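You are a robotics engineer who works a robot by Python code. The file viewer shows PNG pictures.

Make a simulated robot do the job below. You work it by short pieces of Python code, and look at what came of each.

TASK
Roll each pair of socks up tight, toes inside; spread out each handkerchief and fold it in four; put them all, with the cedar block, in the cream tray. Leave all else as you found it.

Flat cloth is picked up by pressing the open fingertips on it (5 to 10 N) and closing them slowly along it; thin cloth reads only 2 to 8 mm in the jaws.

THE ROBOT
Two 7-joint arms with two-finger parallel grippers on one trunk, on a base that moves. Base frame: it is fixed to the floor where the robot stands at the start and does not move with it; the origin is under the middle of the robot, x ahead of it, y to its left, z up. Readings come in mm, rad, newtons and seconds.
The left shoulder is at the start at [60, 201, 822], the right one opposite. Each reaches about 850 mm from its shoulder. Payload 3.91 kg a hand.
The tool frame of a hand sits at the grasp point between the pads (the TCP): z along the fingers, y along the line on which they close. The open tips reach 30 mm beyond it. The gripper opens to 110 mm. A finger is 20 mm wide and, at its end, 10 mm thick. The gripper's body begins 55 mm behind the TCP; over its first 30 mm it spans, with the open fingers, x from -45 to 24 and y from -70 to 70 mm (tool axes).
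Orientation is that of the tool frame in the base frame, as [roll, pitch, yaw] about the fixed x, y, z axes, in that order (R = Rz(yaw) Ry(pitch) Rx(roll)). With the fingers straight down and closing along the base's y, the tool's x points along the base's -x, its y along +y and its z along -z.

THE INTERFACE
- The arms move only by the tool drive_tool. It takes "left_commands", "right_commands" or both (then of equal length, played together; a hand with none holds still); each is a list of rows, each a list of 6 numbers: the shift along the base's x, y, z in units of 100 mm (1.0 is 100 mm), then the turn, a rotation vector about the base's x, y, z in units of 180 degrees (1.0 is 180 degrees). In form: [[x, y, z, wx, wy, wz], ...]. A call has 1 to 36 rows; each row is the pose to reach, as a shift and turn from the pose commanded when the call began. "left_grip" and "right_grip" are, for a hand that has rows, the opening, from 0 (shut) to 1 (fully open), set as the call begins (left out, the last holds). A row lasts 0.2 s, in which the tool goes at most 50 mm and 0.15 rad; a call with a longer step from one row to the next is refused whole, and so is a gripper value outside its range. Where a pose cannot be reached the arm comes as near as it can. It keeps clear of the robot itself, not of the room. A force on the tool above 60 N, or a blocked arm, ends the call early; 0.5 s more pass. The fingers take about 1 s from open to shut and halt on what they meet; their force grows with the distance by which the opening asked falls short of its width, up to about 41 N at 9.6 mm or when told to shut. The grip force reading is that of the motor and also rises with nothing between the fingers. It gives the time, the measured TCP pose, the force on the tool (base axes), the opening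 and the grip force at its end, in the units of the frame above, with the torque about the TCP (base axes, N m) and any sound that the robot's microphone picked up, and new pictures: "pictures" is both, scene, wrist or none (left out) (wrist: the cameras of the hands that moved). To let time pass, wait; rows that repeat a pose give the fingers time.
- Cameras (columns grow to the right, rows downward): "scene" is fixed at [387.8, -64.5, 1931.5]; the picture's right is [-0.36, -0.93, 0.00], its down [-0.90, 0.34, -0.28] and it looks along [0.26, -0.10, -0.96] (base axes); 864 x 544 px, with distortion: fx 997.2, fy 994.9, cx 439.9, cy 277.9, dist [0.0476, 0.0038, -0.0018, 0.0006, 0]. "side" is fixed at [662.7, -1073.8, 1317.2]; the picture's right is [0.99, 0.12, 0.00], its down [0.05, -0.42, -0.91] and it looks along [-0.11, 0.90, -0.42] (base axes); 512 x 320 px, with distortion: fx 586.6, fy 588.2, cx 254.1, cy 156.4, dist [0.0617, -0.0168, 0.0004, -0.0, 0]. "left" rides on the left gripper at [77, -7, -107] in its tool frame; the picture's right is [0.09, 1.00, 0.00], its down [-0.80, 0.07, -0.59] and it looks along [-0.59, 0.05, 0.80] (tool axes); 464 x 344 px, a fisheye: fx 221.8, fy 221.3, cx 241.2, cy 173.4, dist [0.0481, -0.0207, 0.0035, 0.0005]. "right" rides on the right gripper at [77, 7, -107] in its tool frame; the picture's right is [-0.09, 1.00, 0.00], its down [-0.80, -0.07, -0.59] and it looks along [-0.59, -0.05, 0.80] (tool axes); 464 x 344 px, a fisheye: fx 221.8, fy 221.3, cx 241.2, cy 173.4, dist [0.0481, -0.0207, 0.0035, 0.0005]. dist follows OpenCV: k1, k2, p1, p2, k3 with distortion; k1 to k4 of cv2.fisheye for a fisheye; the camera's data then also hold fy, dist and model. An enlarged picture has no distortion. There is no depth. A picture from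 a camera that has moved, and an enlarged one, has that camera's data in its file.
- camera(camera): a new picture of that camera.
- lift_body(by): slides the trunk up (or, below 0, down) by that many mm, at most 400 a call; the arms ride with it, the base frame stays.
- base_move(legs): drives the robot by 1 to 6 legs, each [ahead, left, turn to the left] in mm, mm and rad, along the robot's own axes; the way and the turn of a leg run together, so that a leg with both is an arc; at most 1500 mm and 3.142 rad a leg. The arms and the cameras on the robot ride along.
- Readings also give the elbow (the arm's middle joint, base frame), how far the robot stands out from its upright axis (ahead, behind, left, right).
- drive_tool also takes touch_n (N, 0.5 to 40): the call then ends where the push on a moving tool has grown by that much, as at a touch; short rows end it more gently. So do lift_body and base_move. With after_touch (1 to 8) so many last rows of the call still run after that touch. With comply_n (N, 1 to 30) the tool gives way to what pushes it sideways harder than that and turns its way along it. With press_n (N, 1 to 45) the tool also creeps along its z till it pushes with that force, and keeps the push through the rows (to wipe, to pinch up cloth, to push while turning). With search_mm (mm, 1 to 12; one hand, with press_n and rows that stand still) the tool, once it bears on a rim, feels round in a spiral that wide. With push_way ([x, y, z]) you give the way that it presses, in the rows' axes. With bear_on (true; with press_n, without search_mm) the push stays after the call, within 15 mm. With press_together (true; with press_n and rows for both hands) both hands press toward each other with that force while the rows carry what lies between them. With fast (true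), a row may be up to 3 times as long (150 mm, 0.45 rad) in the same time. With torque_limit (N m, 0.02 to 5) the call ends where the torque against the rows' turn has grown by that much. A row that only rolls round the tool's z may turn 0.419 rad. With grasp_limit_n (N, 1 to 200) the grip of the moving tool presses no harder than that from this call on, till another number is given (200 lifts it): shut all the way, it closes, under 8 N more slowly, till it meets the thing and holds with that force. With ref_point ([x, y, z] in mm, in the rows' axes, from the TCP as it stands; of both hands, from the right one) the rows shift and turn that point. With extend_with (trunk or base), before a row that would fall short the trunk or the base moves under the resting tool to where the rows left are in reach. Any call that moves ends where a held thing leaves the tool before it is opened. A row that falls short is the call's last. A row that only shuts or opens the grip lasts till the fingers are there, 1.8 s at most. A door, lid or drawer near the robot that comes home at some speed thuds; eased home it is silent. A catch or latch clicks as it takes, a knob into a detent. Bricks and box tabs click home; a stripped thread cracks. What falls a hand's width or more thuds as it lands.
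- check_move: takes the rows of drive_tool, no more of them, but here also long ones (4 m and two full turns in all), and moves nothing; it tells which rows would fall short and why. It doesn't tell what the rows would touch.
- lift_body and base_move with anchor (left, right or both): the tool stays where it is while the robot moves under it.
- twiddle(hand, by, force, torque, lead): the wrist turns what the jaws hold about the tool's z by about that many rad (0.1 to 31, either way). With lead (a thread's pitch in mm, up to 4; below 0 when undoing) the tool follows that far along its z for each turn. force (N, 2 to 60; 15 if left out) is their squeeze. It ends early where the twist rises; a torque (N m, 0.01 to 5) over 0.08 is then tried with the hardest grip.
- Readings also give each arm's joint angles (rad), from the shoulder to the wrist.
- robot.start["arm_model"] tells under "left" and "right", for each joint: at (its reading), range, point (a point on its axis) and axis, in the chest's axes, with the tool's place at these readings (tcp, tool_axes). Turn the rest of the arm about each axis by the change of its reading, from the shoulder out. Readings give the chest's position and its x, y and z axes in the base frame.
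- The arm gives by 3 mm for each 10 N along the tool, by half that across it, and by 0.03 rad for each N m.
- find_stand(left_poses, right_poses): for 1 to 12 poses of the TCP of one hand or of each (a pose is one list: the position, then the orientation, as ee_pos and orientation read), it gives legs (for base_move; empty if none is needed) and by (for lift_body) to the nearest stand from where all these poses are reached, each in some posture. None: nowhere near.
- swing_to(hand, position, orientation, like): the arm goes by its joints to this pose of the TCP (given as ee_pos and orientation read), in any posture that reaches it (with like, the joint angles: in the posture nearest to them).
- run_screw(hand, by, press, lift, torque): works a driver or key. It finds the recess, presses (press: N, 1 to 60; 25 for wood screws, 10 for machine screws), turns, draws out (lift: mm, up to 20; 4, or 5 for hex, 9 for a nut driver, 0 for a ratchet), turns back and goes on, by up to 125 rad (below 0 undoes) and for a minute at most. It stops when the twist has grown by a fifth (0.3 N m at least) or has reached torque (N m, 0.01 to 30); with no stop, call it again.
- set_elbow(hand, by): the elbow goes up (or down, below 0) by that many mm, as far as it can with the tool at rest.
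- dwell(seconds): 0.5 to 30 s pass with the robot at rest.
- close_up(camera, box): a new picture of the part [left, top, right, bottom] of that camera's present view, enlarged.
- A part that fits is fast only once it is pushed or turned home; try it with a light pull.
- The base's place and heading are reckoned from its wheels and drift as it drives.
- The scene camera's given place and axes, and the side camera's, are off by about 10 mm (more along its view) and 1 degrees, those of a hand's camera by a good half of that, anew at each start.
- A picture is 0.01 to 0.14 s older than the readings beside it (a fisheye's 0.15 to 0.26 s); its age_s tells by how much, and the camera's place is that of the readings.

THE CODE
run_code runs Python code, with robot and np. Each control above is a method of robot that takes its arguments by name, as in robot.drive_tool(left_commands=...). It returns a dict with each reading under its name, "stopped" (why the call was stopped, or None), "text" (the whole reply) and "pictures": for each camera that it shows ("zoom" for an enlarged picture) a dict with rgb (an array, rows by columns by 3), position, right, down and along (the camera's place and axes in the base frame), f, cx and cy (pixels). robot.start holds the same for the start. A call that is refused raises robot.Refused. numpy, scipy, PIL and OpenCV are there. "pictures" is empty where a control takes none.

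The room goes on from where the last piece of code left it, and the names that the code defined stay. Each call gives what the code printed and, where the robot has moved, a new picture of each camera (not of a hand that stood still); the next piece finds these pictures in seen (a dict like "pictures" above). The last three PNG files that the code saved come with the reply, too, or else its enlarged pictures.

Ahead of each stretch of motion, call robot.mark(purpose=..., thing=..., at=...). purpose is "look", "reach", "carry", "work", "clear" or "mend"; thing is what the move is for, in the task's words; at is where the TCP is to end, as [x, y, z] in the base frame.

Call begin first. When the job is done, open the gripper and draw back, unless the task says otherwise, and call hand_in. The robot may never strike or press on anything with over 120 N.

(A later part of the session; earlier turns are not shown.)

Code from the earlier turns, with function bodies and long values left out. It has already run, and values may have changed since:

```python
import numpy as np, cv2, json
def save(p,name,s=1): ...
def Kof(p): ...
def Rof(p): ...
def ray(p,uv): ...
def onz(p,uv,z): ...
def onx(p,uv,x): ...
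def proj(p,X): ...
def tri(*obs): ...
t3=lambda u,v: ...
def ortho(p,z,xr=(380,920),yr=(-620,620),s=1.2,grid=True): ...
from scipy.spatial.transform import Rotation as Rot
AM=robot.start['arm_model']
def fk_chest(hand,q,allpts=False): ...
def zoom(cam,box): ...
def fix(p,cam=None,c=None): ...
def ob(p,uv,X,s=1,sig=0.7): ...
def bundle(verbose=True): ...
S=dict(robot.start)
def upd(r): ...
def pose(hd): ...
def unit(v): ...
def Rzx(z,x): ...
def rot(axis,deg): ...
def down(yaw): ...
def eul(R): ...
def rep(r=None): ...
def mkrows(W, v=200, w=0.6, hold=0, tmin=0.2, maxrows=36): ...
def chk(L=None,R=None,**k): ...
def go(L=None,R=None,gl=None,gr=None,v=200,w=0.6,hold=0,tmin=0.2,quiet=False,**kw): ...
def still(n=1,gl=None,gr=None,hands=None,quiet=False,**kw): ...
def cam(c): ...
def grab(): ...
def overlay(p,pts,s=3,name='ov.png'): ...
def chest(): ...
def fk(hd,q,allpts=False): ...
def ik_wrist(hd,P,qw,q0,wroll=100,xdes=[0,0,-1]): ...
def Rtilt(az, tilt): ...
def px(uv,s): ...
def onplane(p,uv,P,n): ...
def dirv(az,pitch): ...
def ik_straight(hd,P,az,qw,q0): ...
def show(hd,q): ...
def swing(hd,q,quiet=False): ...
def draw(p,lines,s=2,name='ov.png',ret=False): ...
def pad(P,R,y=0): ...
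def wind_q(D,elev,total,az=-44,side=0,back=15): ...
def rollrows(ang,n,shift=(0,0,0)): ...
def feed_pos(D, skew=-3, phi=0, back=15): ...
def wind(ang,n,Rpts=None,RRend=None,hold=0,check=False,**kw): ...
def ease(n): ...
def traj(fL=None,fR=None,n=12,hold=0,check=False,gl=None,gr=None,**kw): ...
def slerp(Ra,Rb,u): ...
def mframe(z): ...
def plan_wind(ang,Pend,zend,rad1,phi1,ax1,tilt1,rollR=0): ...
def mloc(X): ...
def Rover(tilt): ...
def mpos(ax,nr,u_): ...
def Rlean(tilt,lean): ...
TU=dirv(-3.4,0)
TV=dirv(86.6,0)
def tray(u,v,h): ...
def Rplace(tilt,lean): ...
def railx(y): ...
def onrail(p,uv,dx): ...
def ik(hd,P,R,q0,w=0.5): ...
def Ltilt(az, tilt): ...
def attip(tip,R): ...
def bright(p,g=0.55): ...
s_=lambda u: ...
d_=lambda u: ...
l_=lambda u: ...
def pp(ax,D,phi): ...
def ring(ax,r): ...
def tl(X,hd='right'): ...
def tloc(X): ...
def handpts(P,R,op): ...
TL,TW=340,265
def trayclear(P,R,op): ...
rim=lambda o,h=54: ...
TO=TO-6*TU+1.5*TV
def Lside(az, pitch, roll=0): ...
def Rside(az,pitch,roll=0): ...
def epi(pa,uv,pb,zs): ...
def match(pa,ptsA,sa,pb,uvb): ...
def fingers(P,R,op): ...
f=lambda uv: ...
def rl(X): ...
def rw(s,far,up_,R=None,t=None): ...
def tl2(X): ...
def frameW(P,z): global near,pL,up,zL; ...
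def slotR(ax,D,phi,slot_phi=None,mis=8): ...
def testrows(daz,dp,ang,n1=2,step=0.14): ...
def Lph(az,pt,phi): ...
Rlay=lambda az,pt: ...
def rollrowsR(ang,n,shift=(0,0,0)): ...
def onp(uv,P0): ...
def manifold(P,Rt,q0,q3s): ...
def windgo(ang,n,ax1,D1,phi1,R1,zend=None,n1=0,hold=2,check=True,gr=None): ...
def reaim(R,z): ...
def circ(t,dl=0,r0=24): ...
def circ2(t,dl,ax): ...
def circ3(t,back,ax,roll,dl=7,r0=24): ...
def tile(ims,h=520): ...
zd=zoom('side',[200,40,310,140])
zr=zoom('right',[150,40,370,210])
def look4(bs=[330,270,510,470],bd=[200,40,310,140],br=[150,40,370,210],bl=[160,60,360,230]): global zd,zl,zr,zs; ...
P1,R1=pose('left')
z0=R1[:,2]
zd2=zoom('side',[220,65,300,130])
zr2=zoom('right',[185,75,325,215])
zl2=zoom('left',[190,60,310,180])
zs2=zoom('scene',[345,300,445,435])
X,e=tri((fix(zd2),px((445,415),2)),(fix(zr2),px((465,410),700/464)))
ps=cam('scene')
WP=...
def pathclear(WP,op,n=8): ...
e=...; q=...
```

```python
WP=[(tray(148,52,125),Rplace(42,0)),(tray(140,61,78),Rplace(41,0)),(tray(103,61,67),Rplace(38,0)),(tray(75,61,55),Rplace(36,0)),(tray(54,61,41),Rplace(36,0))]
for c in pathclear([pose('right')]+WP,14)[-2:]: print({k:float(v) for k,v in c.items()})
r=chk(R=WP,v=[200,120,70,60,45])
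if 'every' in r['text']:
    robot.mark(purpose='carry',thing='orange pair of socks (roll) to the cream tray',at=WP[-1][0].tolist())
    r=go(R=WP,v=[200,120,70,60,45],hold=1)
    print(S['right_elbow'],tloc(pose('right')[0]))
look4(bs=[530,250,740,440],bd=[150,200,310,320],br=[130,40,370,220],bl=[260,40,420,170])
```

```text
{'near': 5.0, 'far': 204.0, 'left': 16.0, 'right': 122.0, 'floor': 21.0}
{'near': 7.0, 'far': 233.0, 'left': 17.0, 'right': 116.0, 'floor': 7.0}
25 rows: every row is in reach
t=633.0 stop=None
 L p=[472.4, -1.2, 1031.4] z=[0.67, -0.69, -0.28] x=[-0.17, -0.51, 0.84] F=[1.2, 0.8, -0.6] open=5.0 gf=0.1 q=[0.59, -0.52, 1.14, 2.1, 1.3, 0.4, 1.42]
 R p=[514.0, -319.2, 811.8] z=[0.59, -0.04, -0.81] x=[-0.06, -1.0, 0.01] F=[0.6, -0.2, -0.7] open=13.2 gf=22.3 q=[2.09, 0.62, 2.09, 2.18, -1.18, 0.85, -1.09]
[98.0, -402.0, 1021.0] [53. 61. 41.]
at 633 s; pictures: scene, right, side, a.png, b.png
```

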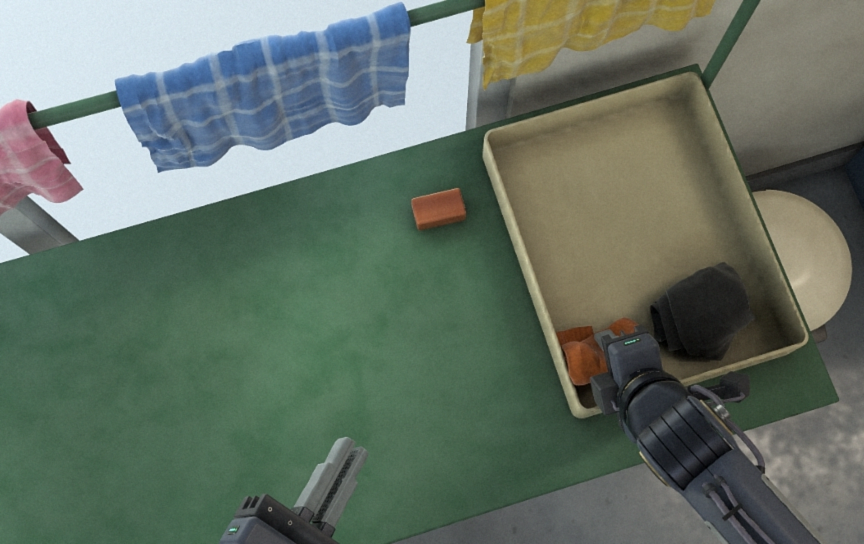

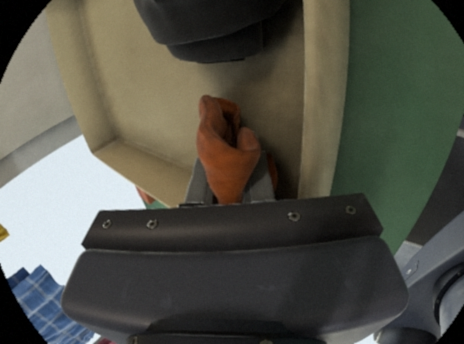

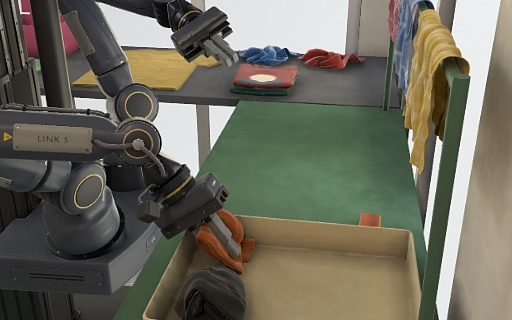

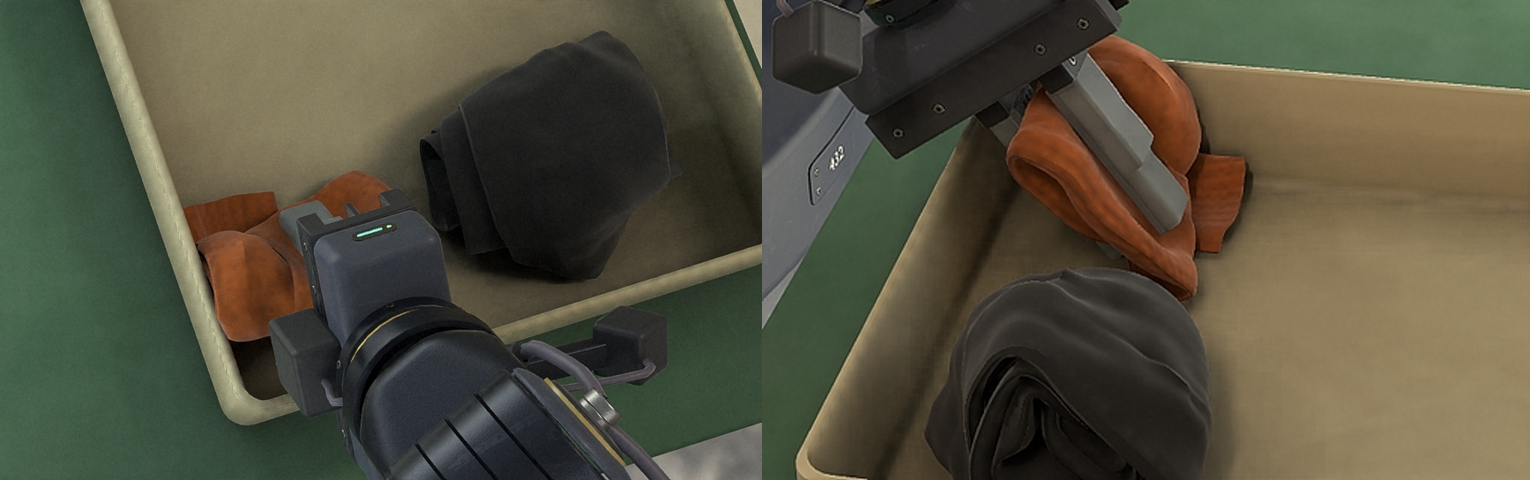

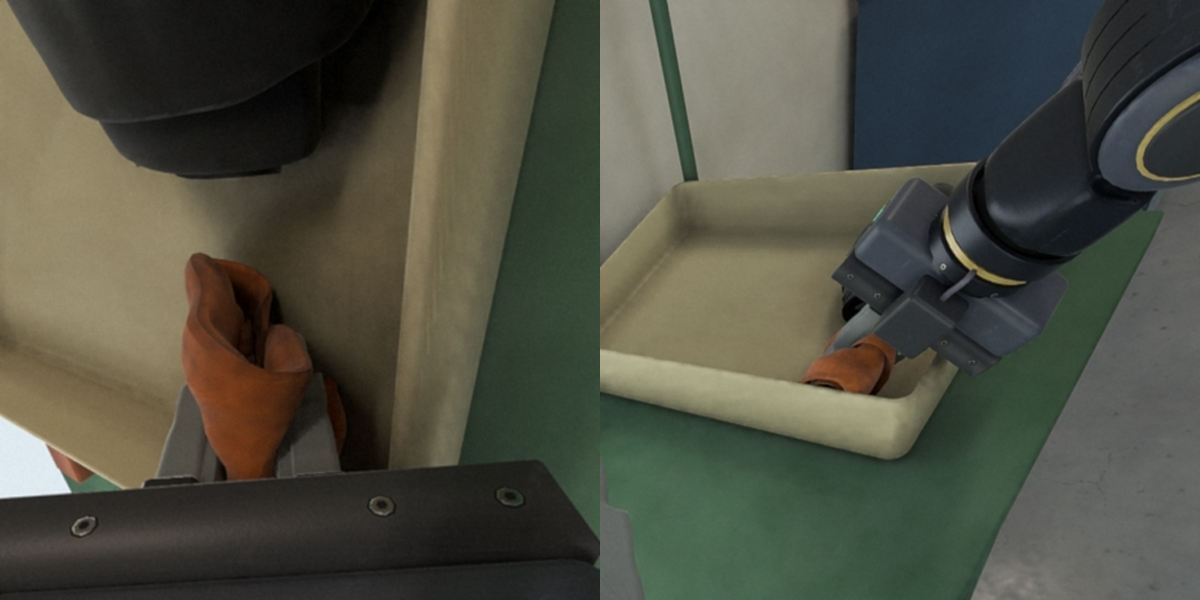

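```python
P,R=pose('right')
robot.mark(purpose='clear',thing='orange pair of socks (let go in the tray)',at=(P-20*R[:,1]).tolist())
print(trayclear(P-8*R[:,1],R,34),trayclear(P,R,34),trayclear(P-19*R[:,1],R,58))
r=go(R=[(P-8*R[:,1],R)],gr=34,v=20,hold=1,quiet=True)
r=go(R=[(P-19*R[:,1],R)],gr=58,v=25,hold=1)
look4(bs=[530,250,740,440],bd=[150,200,310,320],br=[130,40,370,220],bl=[260,40,420,170])
```

```text
{'near': np.float64(7.0), 'far': np.float64(240.0), 'left': np.float64(17.0), 'right': np.float64(118.0), 'floor': np.float64(5.0)} {'near': np.float64(0.0), 'far': np.float64(247.0), 'left': np.float64(17.0), 'right': np.float64(117.0), 'floor': np.float64(1.0)} {'near': np.float64(6.0), 'far': np.float64(222.0), 'left': np.float64(17.0), 'right': np.float64(121.0), 'floor': np.float64(5.0)}
t=635.2 stop=None
 L p=[472.6, -1.1, 1031.6] z=[0.67, -0.69, -0.28] x=[-0.17, -0.51, 0.84] F=[1.2, 0.8, -0.3] open=5.0 gf=0.0 q=[0.59, -0.53, 1.14, 2.1, 1.3, 0.41, 1.43]
 R p=[529.7, -320.4, 823.4] z=[0.59, -0.04, -0.81] x=[-0.06, -1.0, 0.0] F=[-0.1, -0.4, -1.6] open=58.1 gf=0.0 q=[1.99, 0.63, 2.06, 2.12, -1.19, 0.92, -1.08]
at 636 s; pictures: scene, right, side, a.png, b.png
```

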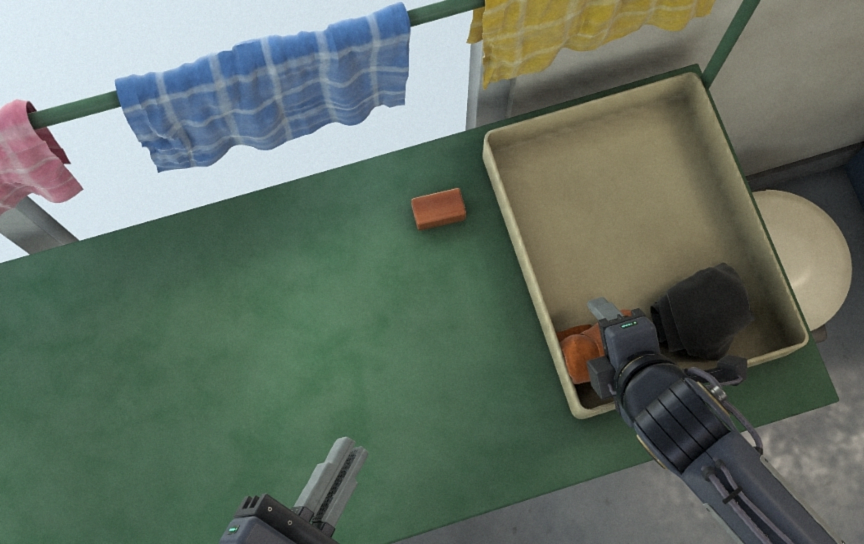

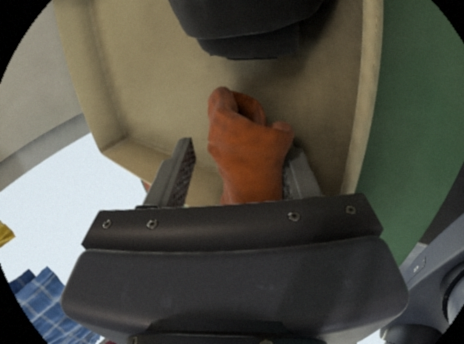

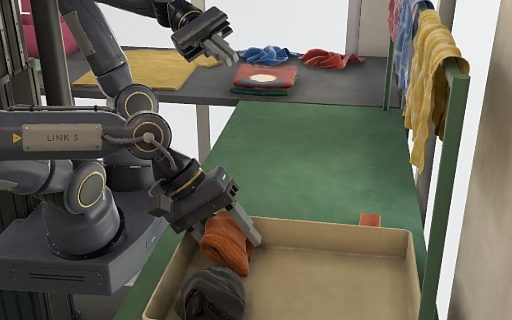

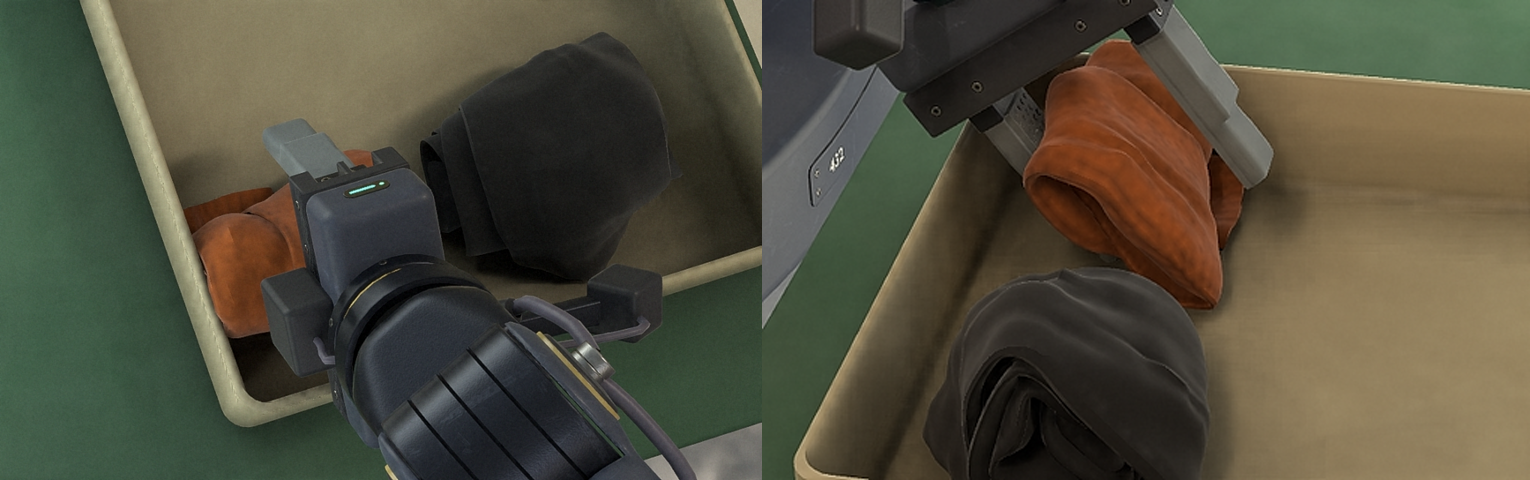

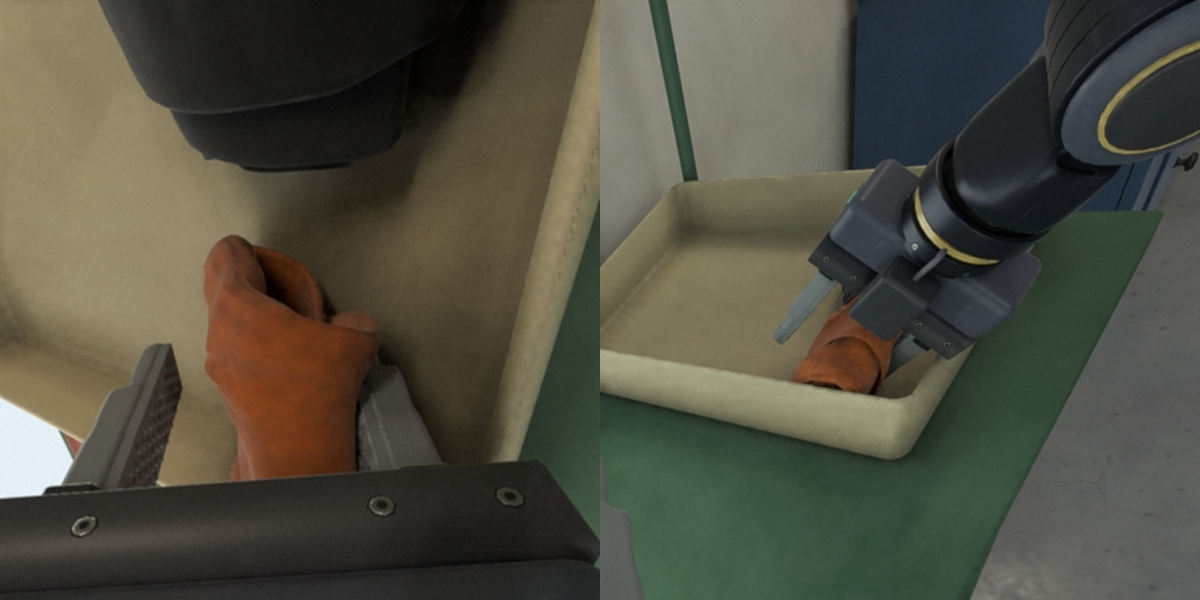

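```python
P,R=pose('right'); op=78
def lowtip(u,h,t,op,v=61):
    Rr=Rplace(t,0); return (tray(u,v,h)-30*Rr[:,2]-op/2*Rr[:,1],Rr)
A=(P-9*R[:,1],R)
WP=[lowtip(44,13,24,op),lowtip(28,18,11,op),lowtip(23,45,8,op),lowtip(21,80,12,op),lowtip(20,125,16,op)]
print(trayclear(*A,op))
for c in pathclear([A]+WP,op): print({k:float(v) for k,v in c.items()})
r=chk(R=[A]+WP,v=[30,35,35,45,70,120])
if 'every' in r['text']:
    r=go(R=[A],gr=op,v=30,quiet=True)
    robot.mark(purpose='clear',thing='orange pair of socks (draw back from the tray)',at=WP[-1][0].tolist())
    r=go(R=WP,v=[35,35,45,70,120],w=0.4)
look4(bs=[530,250,740,440],bd=[150,200,310,320],br=[130,60,370,240],bl=[260,40,420,170])
```

```text
{'near': np.float64(6.0), 'far': np.float64(206.0), 'left': np.float64(17.0), 'right': np.float64(123.0), 'floor': np.float64(5.0)}
{'near': 5.0, 'far': 206.0, 'left': 17.0, 'right': 123.0, 'floor': 5.0}
{'near': 3.0, 'far': 215.0, 'left': 30.0, 'right': 130.0, 'floor': 9.0}
{'near': 3.0, 'far': 225.0, 'left': 45.0, 'right': 136.0, 'floor': 16.0}
{'near': 11.0, 'far': 229.0, 'left': 50.0, 'right': 155.0, 'floor': 44.0}
{'near': 25.0, 'far': 236.0, 'left': 55.0, 'right': 181.0, 'floor': 78.0}
15 rows: every row is in reach
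t=641.5 stop=None
 L p=[472.8, -1.1, 1031.6] z=[0.67, -0.69, -0.28] x=[-0.17, -0.51, 0.84] F=[1.2, 0.8, -0.3] open=5.0 gf=0.1 q=[0.59, -0.53, 1.14, 2.1, 1.3, 0.41, 1.43]
 R p=[510.7, -319.2, 935.2] z=[0.27, -0.02, -0.96] x=[-0.06, -1.0, 0.0] F=[0.4, 0.1, -1.1] open=78.2 gf=0.1 q=[1.81, 0.45, 2.13, 1.66, -0.81, 1.55, -1.28]
at 641 s; pictures: scene, right, side, a.png, b.png
```

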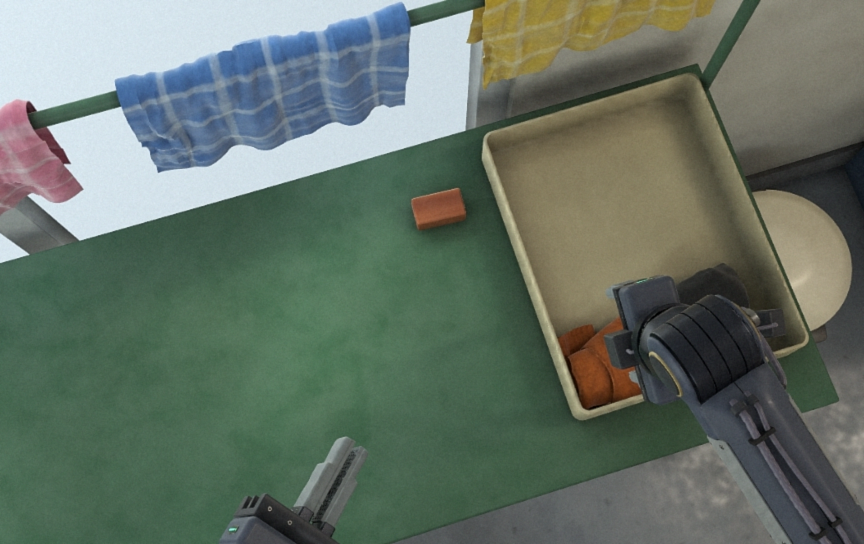

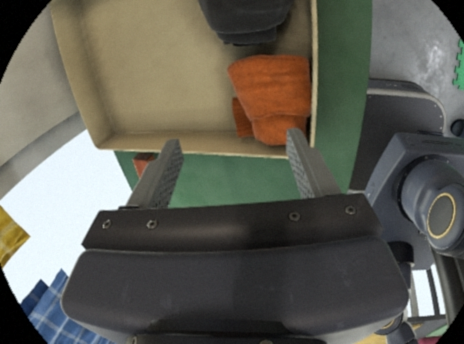

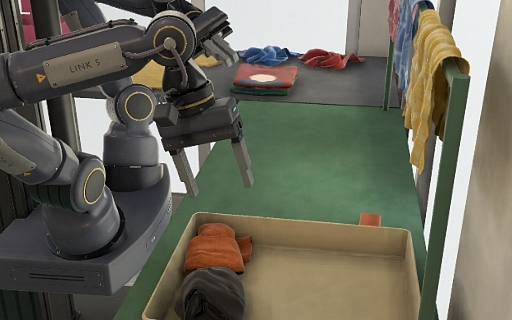

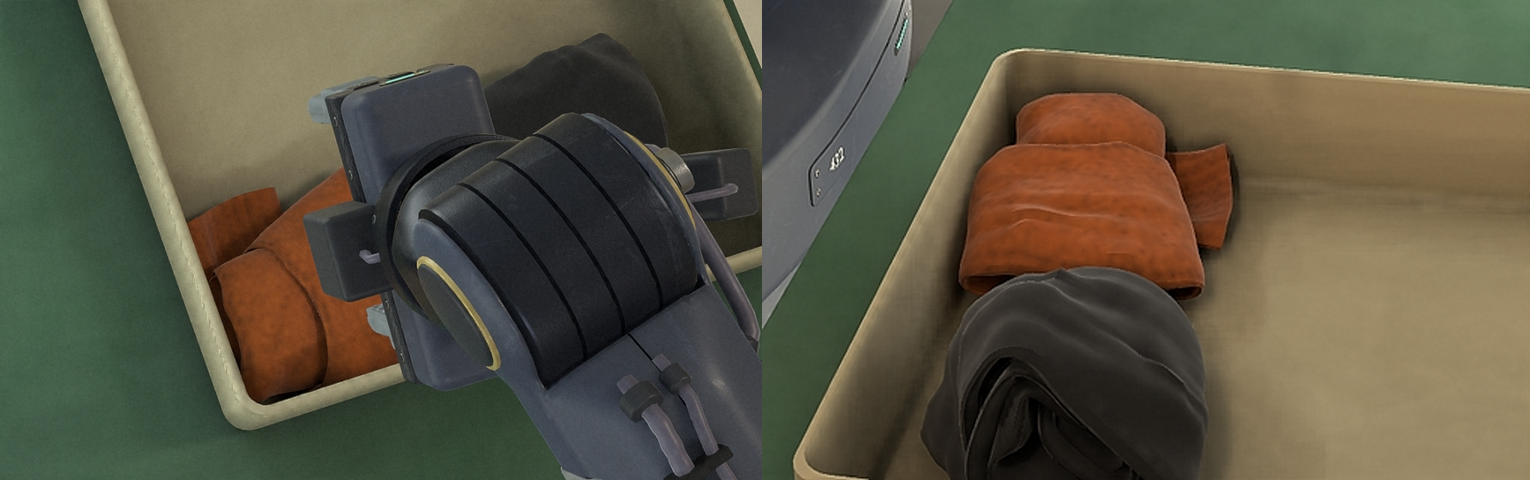

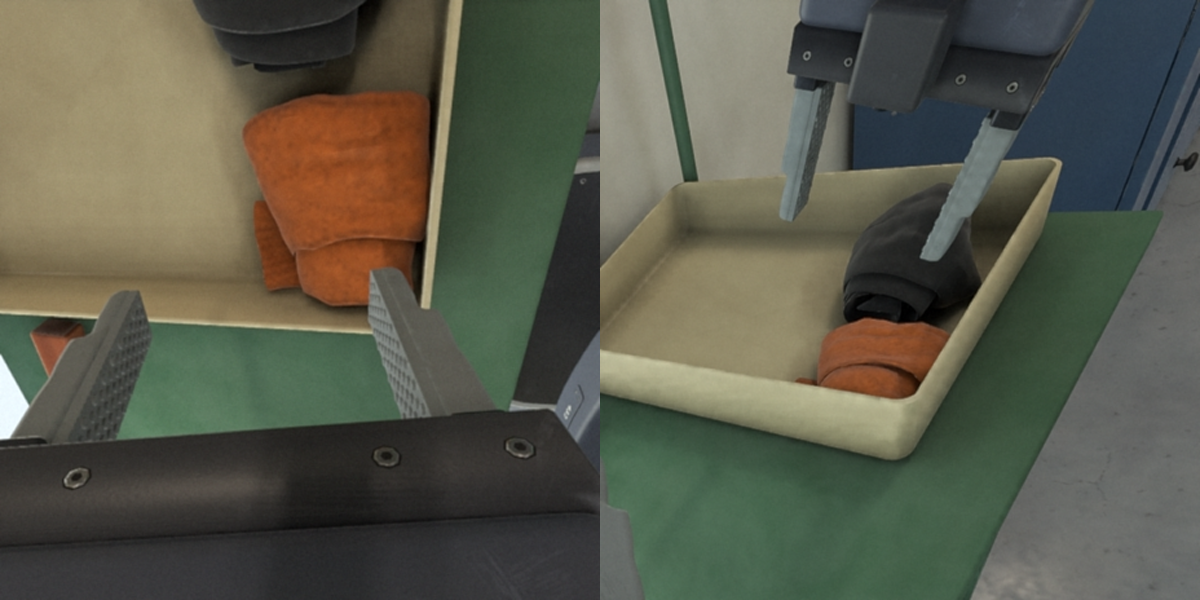

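```python
zr=zoom('right',[190,0,340,160]); zd=zoom('side',[165,205,275,320]); zl=zoom('left',[325,55,400,150])
save(tile([zr['rgb'],zl['rgb']],700),'a.png'); save(zd,'b.png',2.4)
pr=cam('right')
def trayortho(p,h,s=4,ur=(-20,160),vr=(-20,280)):
    U,V=np.meshgrid(np.arange(ur[1],ur[0],-1/s),np.arange(vr[0],vr[1],1/s),indexing='ij')
    W=TO+U.reshape(-1,1)*TU-V.reshape(-1,1)*TV+np.array([0,0,h]); uv=proj(fix(p),W).astype(np.float32)
    im=cv2.remap(np.ascontiguousarray(p['rgb']).astype(np.uint8),uv[:,0].reshape(U.shape),uv[:,1].reshape(U.shape),cv2.INTER_CUBIC); ov=im.copy()
    for u in range(int(np.ceil(ur[0]/20))*20,ur[1],20): y=int((ur[1]-u)*s); cv2.line(ov,(0,y),(im.shape[1],y),(255,255,255),1)
    for v in range(int(np.ceil(vr[0]/20))*20,vr[1],20): x=int((v-vr[0])*s); cv2.line(ov,(x,0),(x,im.shape[0]),(255,255,255),1)
    im=cv2.addWeighted(im,.8,ov,.2,0)
    for u in range(int(np.ceil(ur[0]/20))*20,ur[1],20): cv2.putText(im,str(u),(2,int((ur[1]-u)*s)-2),0,.4,(255,255,0),1,cv2.LINE_AA)
    for v in range(int(np.ceil(vr[0]/20))*20,vr[1],20): cv2.putText(im,str(v),(int((v-vr[0])*s)+2,12),0,.4,(255,255,0),1,cv2.LINE_AA)
    return im
save(trayortho(pr,20),'c.png')
```

```text
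at 641 s; pictures: a.png, b.png, c.png
```

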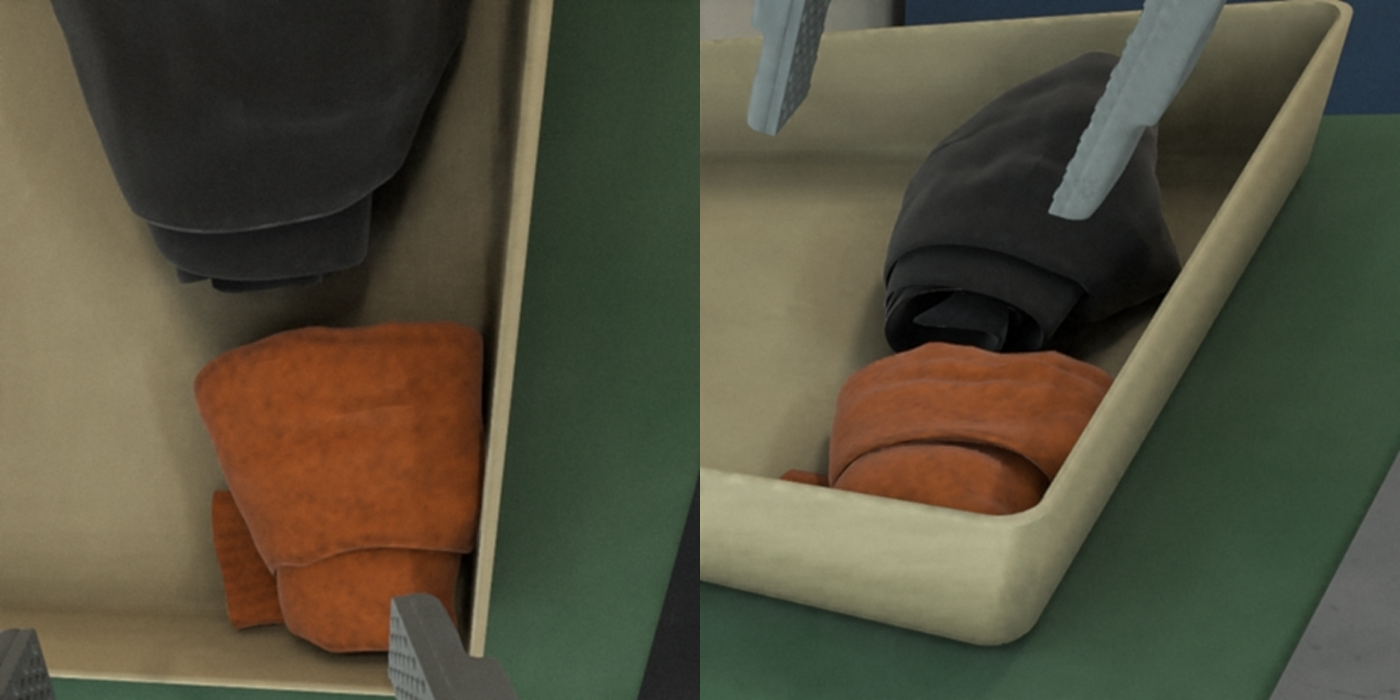

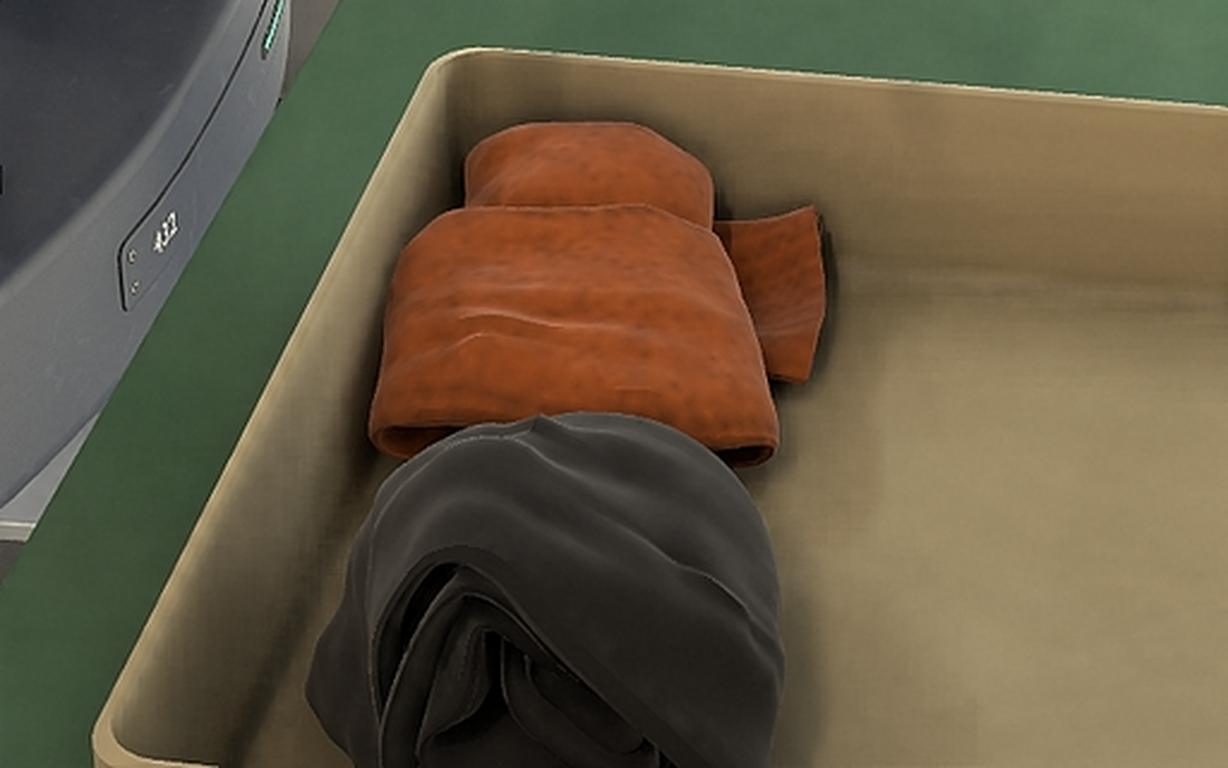

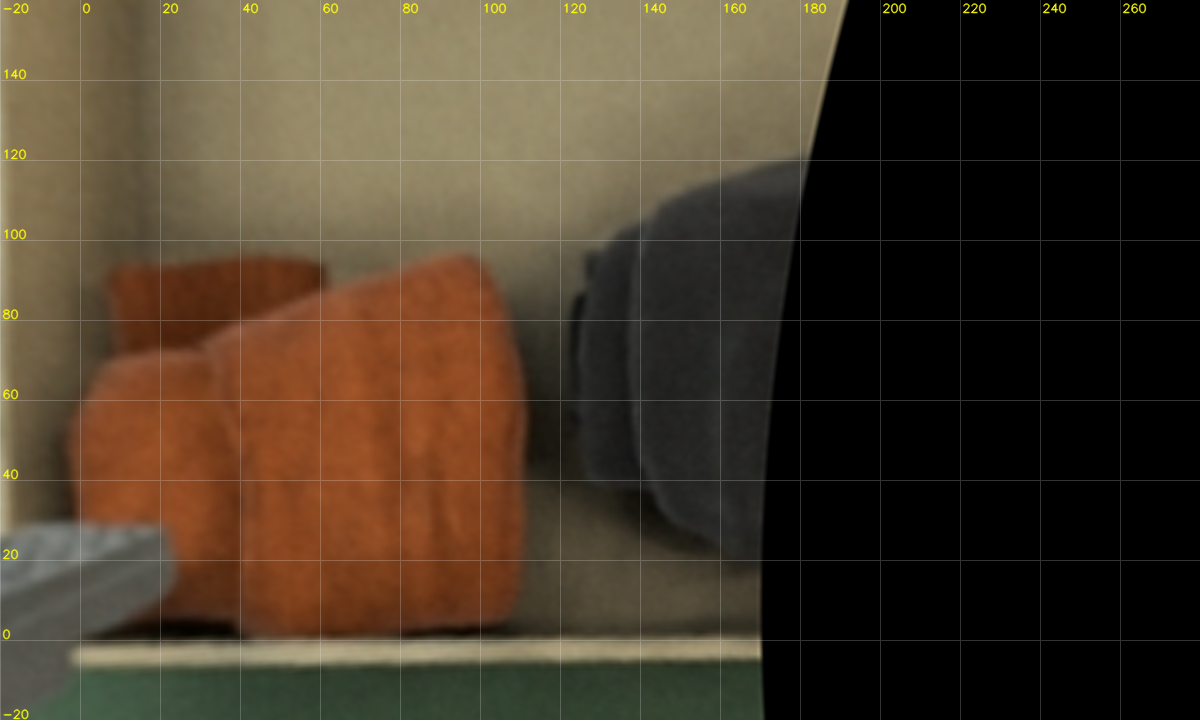

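```python
zb1=zoom('scene',[100,60,260,190]); zb2=zoom('scene',[320,0,520,130])
zl1=zoom('left',[0,0,200,200]); zsd=zoom('side',[370,0,490,190])
save(np.vstack([zb1['rgb'],zb2['rgb']]),'a.png'); save(zl1,'b.png',2.2); save(zsd,'c.png',2.5)
```

```text
at 641 s; pictures: a.png, b.png, c.png
```

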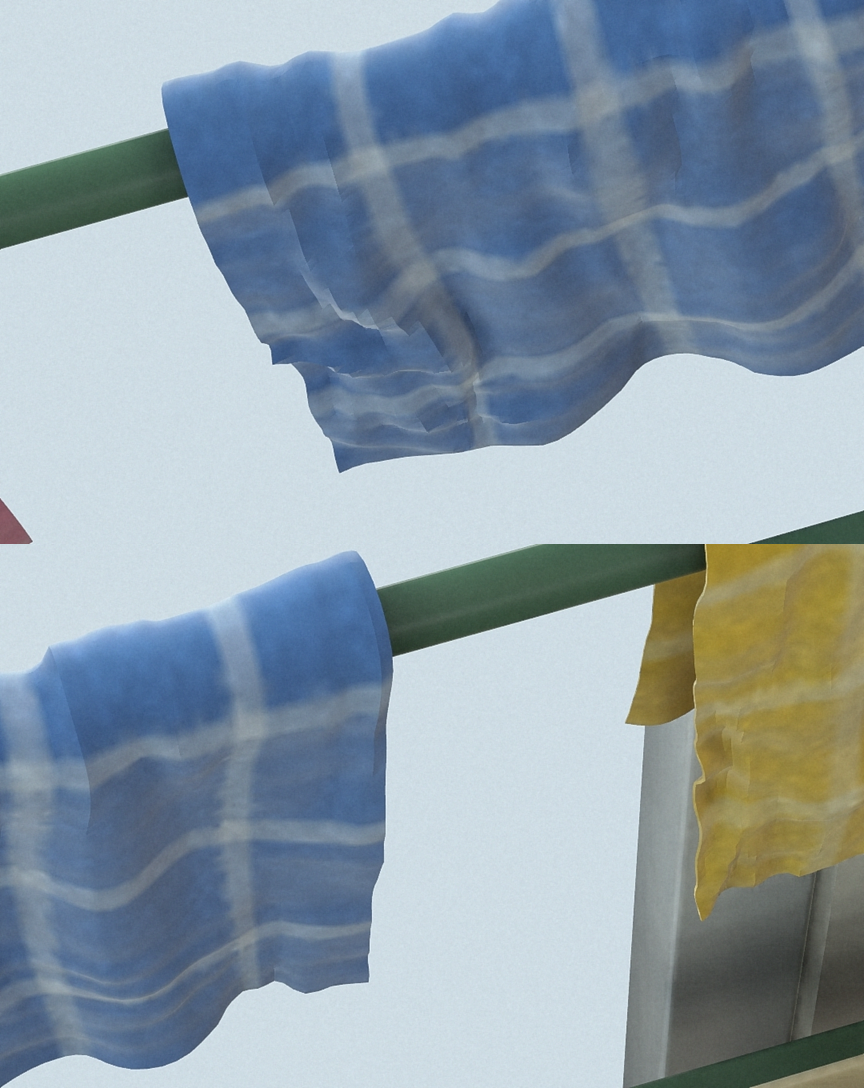

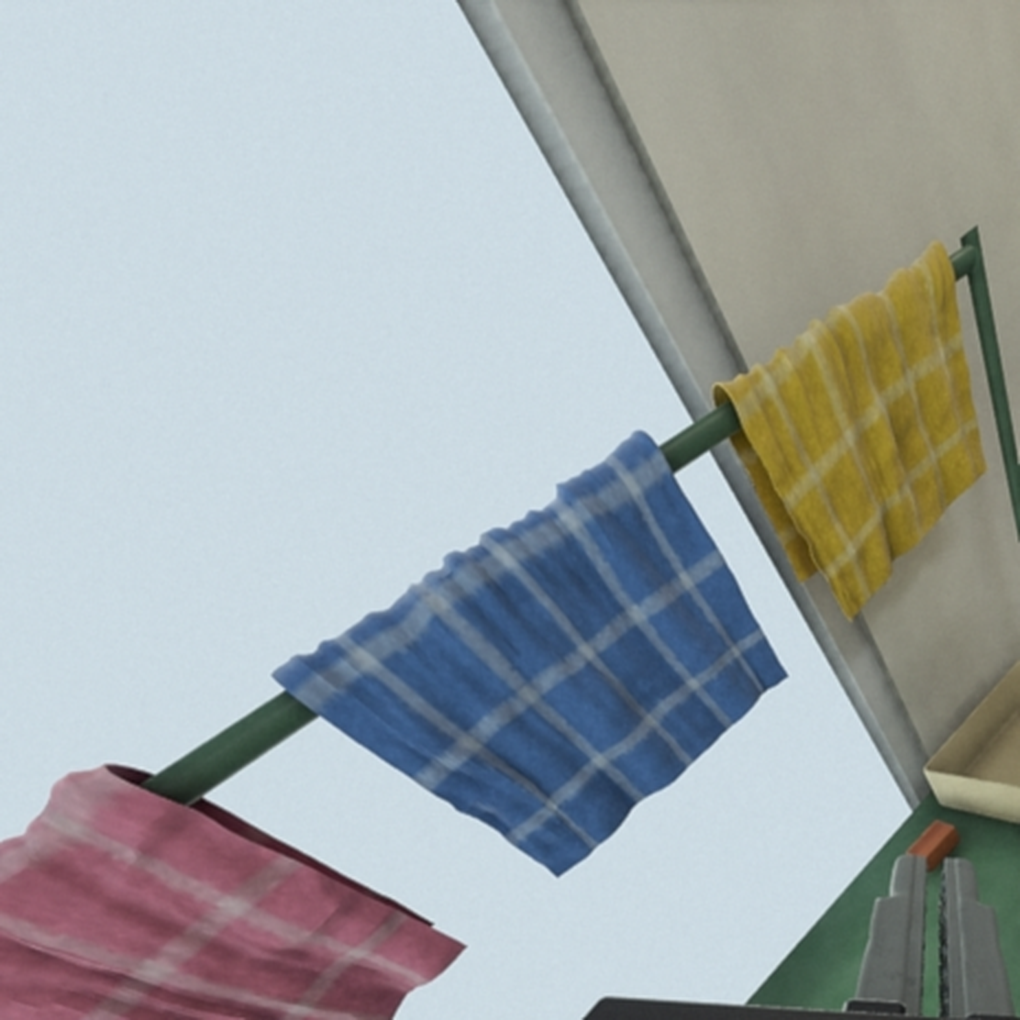

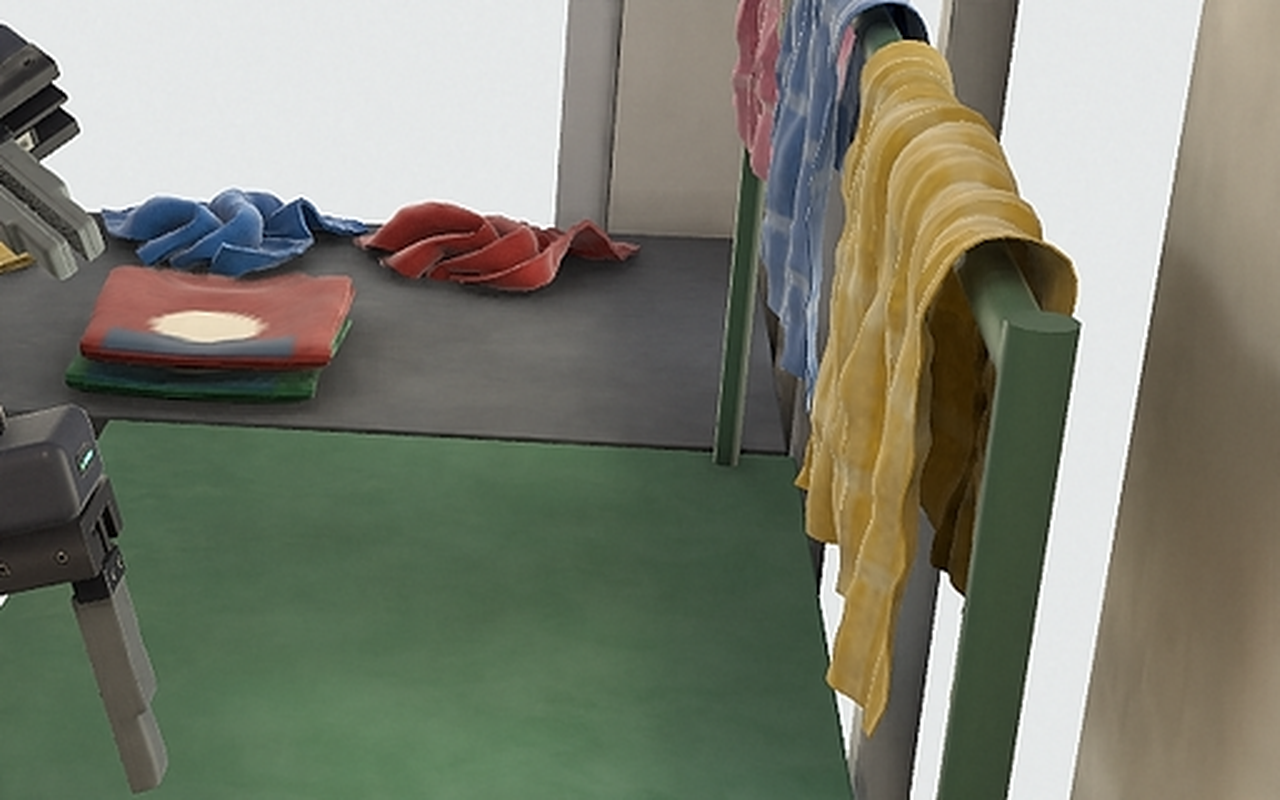

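```python
ps=cam('scene'); pl=cam('left')
Z=fix(zl1)
print('blue L',tri((fix(zb1),(339,472)),(Z,px((558,877),2.2))))
print('blue R',tri((fix(zb2),(369,982-544)),(Z,px((788,676),2.2))))
print('yel L',tri((fix(zb2),(702,919-544)),(Z,px((852,620),2.2))))
print('yel L back',tri((fix(zb2),(626,722-544)),(Z,px((803,581),2.2))))
print('yel R',tri((fix(zsd),px((872,736),2.5)),(Z,px((986,472),2.2))))
print('pink R',tri((fix(zb1),(33,542)),(Z,px((466,946),2.2))))
print('pink R back',tri((fix(ps),(70,163)),(Z,px((434,923),2.2))))
print('post top',tri((fix(zsd),px((1042,320),2.5)),(Z,px((972,230),2.2))))
print('blue top L',tri((fix(zb1),(163,88)),(Z,px((273,677),2.2))),'blue top R',tri((fix(zb2),(355,7)),(Z,px((640,431),2.2))))
zl2=zoom('left',[0,110,120,300]); save(zl2,'a.png',2); save(pl,'b.png',2)
print(AM['left']['range'],AM['right']['range'])
```

```text
blue L (array([ 806. ,   67.7, 1016.5]), [2.1, 2.1])
blue R (array([ 791.9, -179. , 1013.8]), [0.8, 0.8])
yel L (array([ 778.6, -258.2, 1015.5]), [1.3, 1.3])
yel L back (array([ 812.9, -252.6, 1053.8]), [2.8, 2.8])
yel R (array([ 777.3, -497.3, 1031.3]), [1.4, 1.4])
pink R (array([ 811.6,  138. , 1021.7]), [1.6, 1.6])
pink R back (array([ 833.6,  138.7, 1038.7]), [2.2, 2.2])
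post top (array([ 789.2, -568.5, 1166.2]), [1.4, 1.4])
blue top L (array([ 828.5,   58.4, 1162.2]), [0.1, 0.1]) blue top R (array([ 810.7, -191.6, 1167.3]), [3.7, 3.7])
[[-2.25147, 2.25147], [-1.46608, 2.05949], [-2.56563, 2.56563], [0.03491, 2.6529], [-2.86234, 2.86234], [-2.00713, 2.00713], [-3.00197, 3.00197]] [[-2.25147, 2.25147], [-1.46608, 2.05949], [-2.56563, 2.56563], [0.03491, 2.6529], [-2.86234, 2.86234], [-2.00713, 2.00713], [-3.00197, 3.00197]]
at 641 s; pictures: a.png, b.png
```

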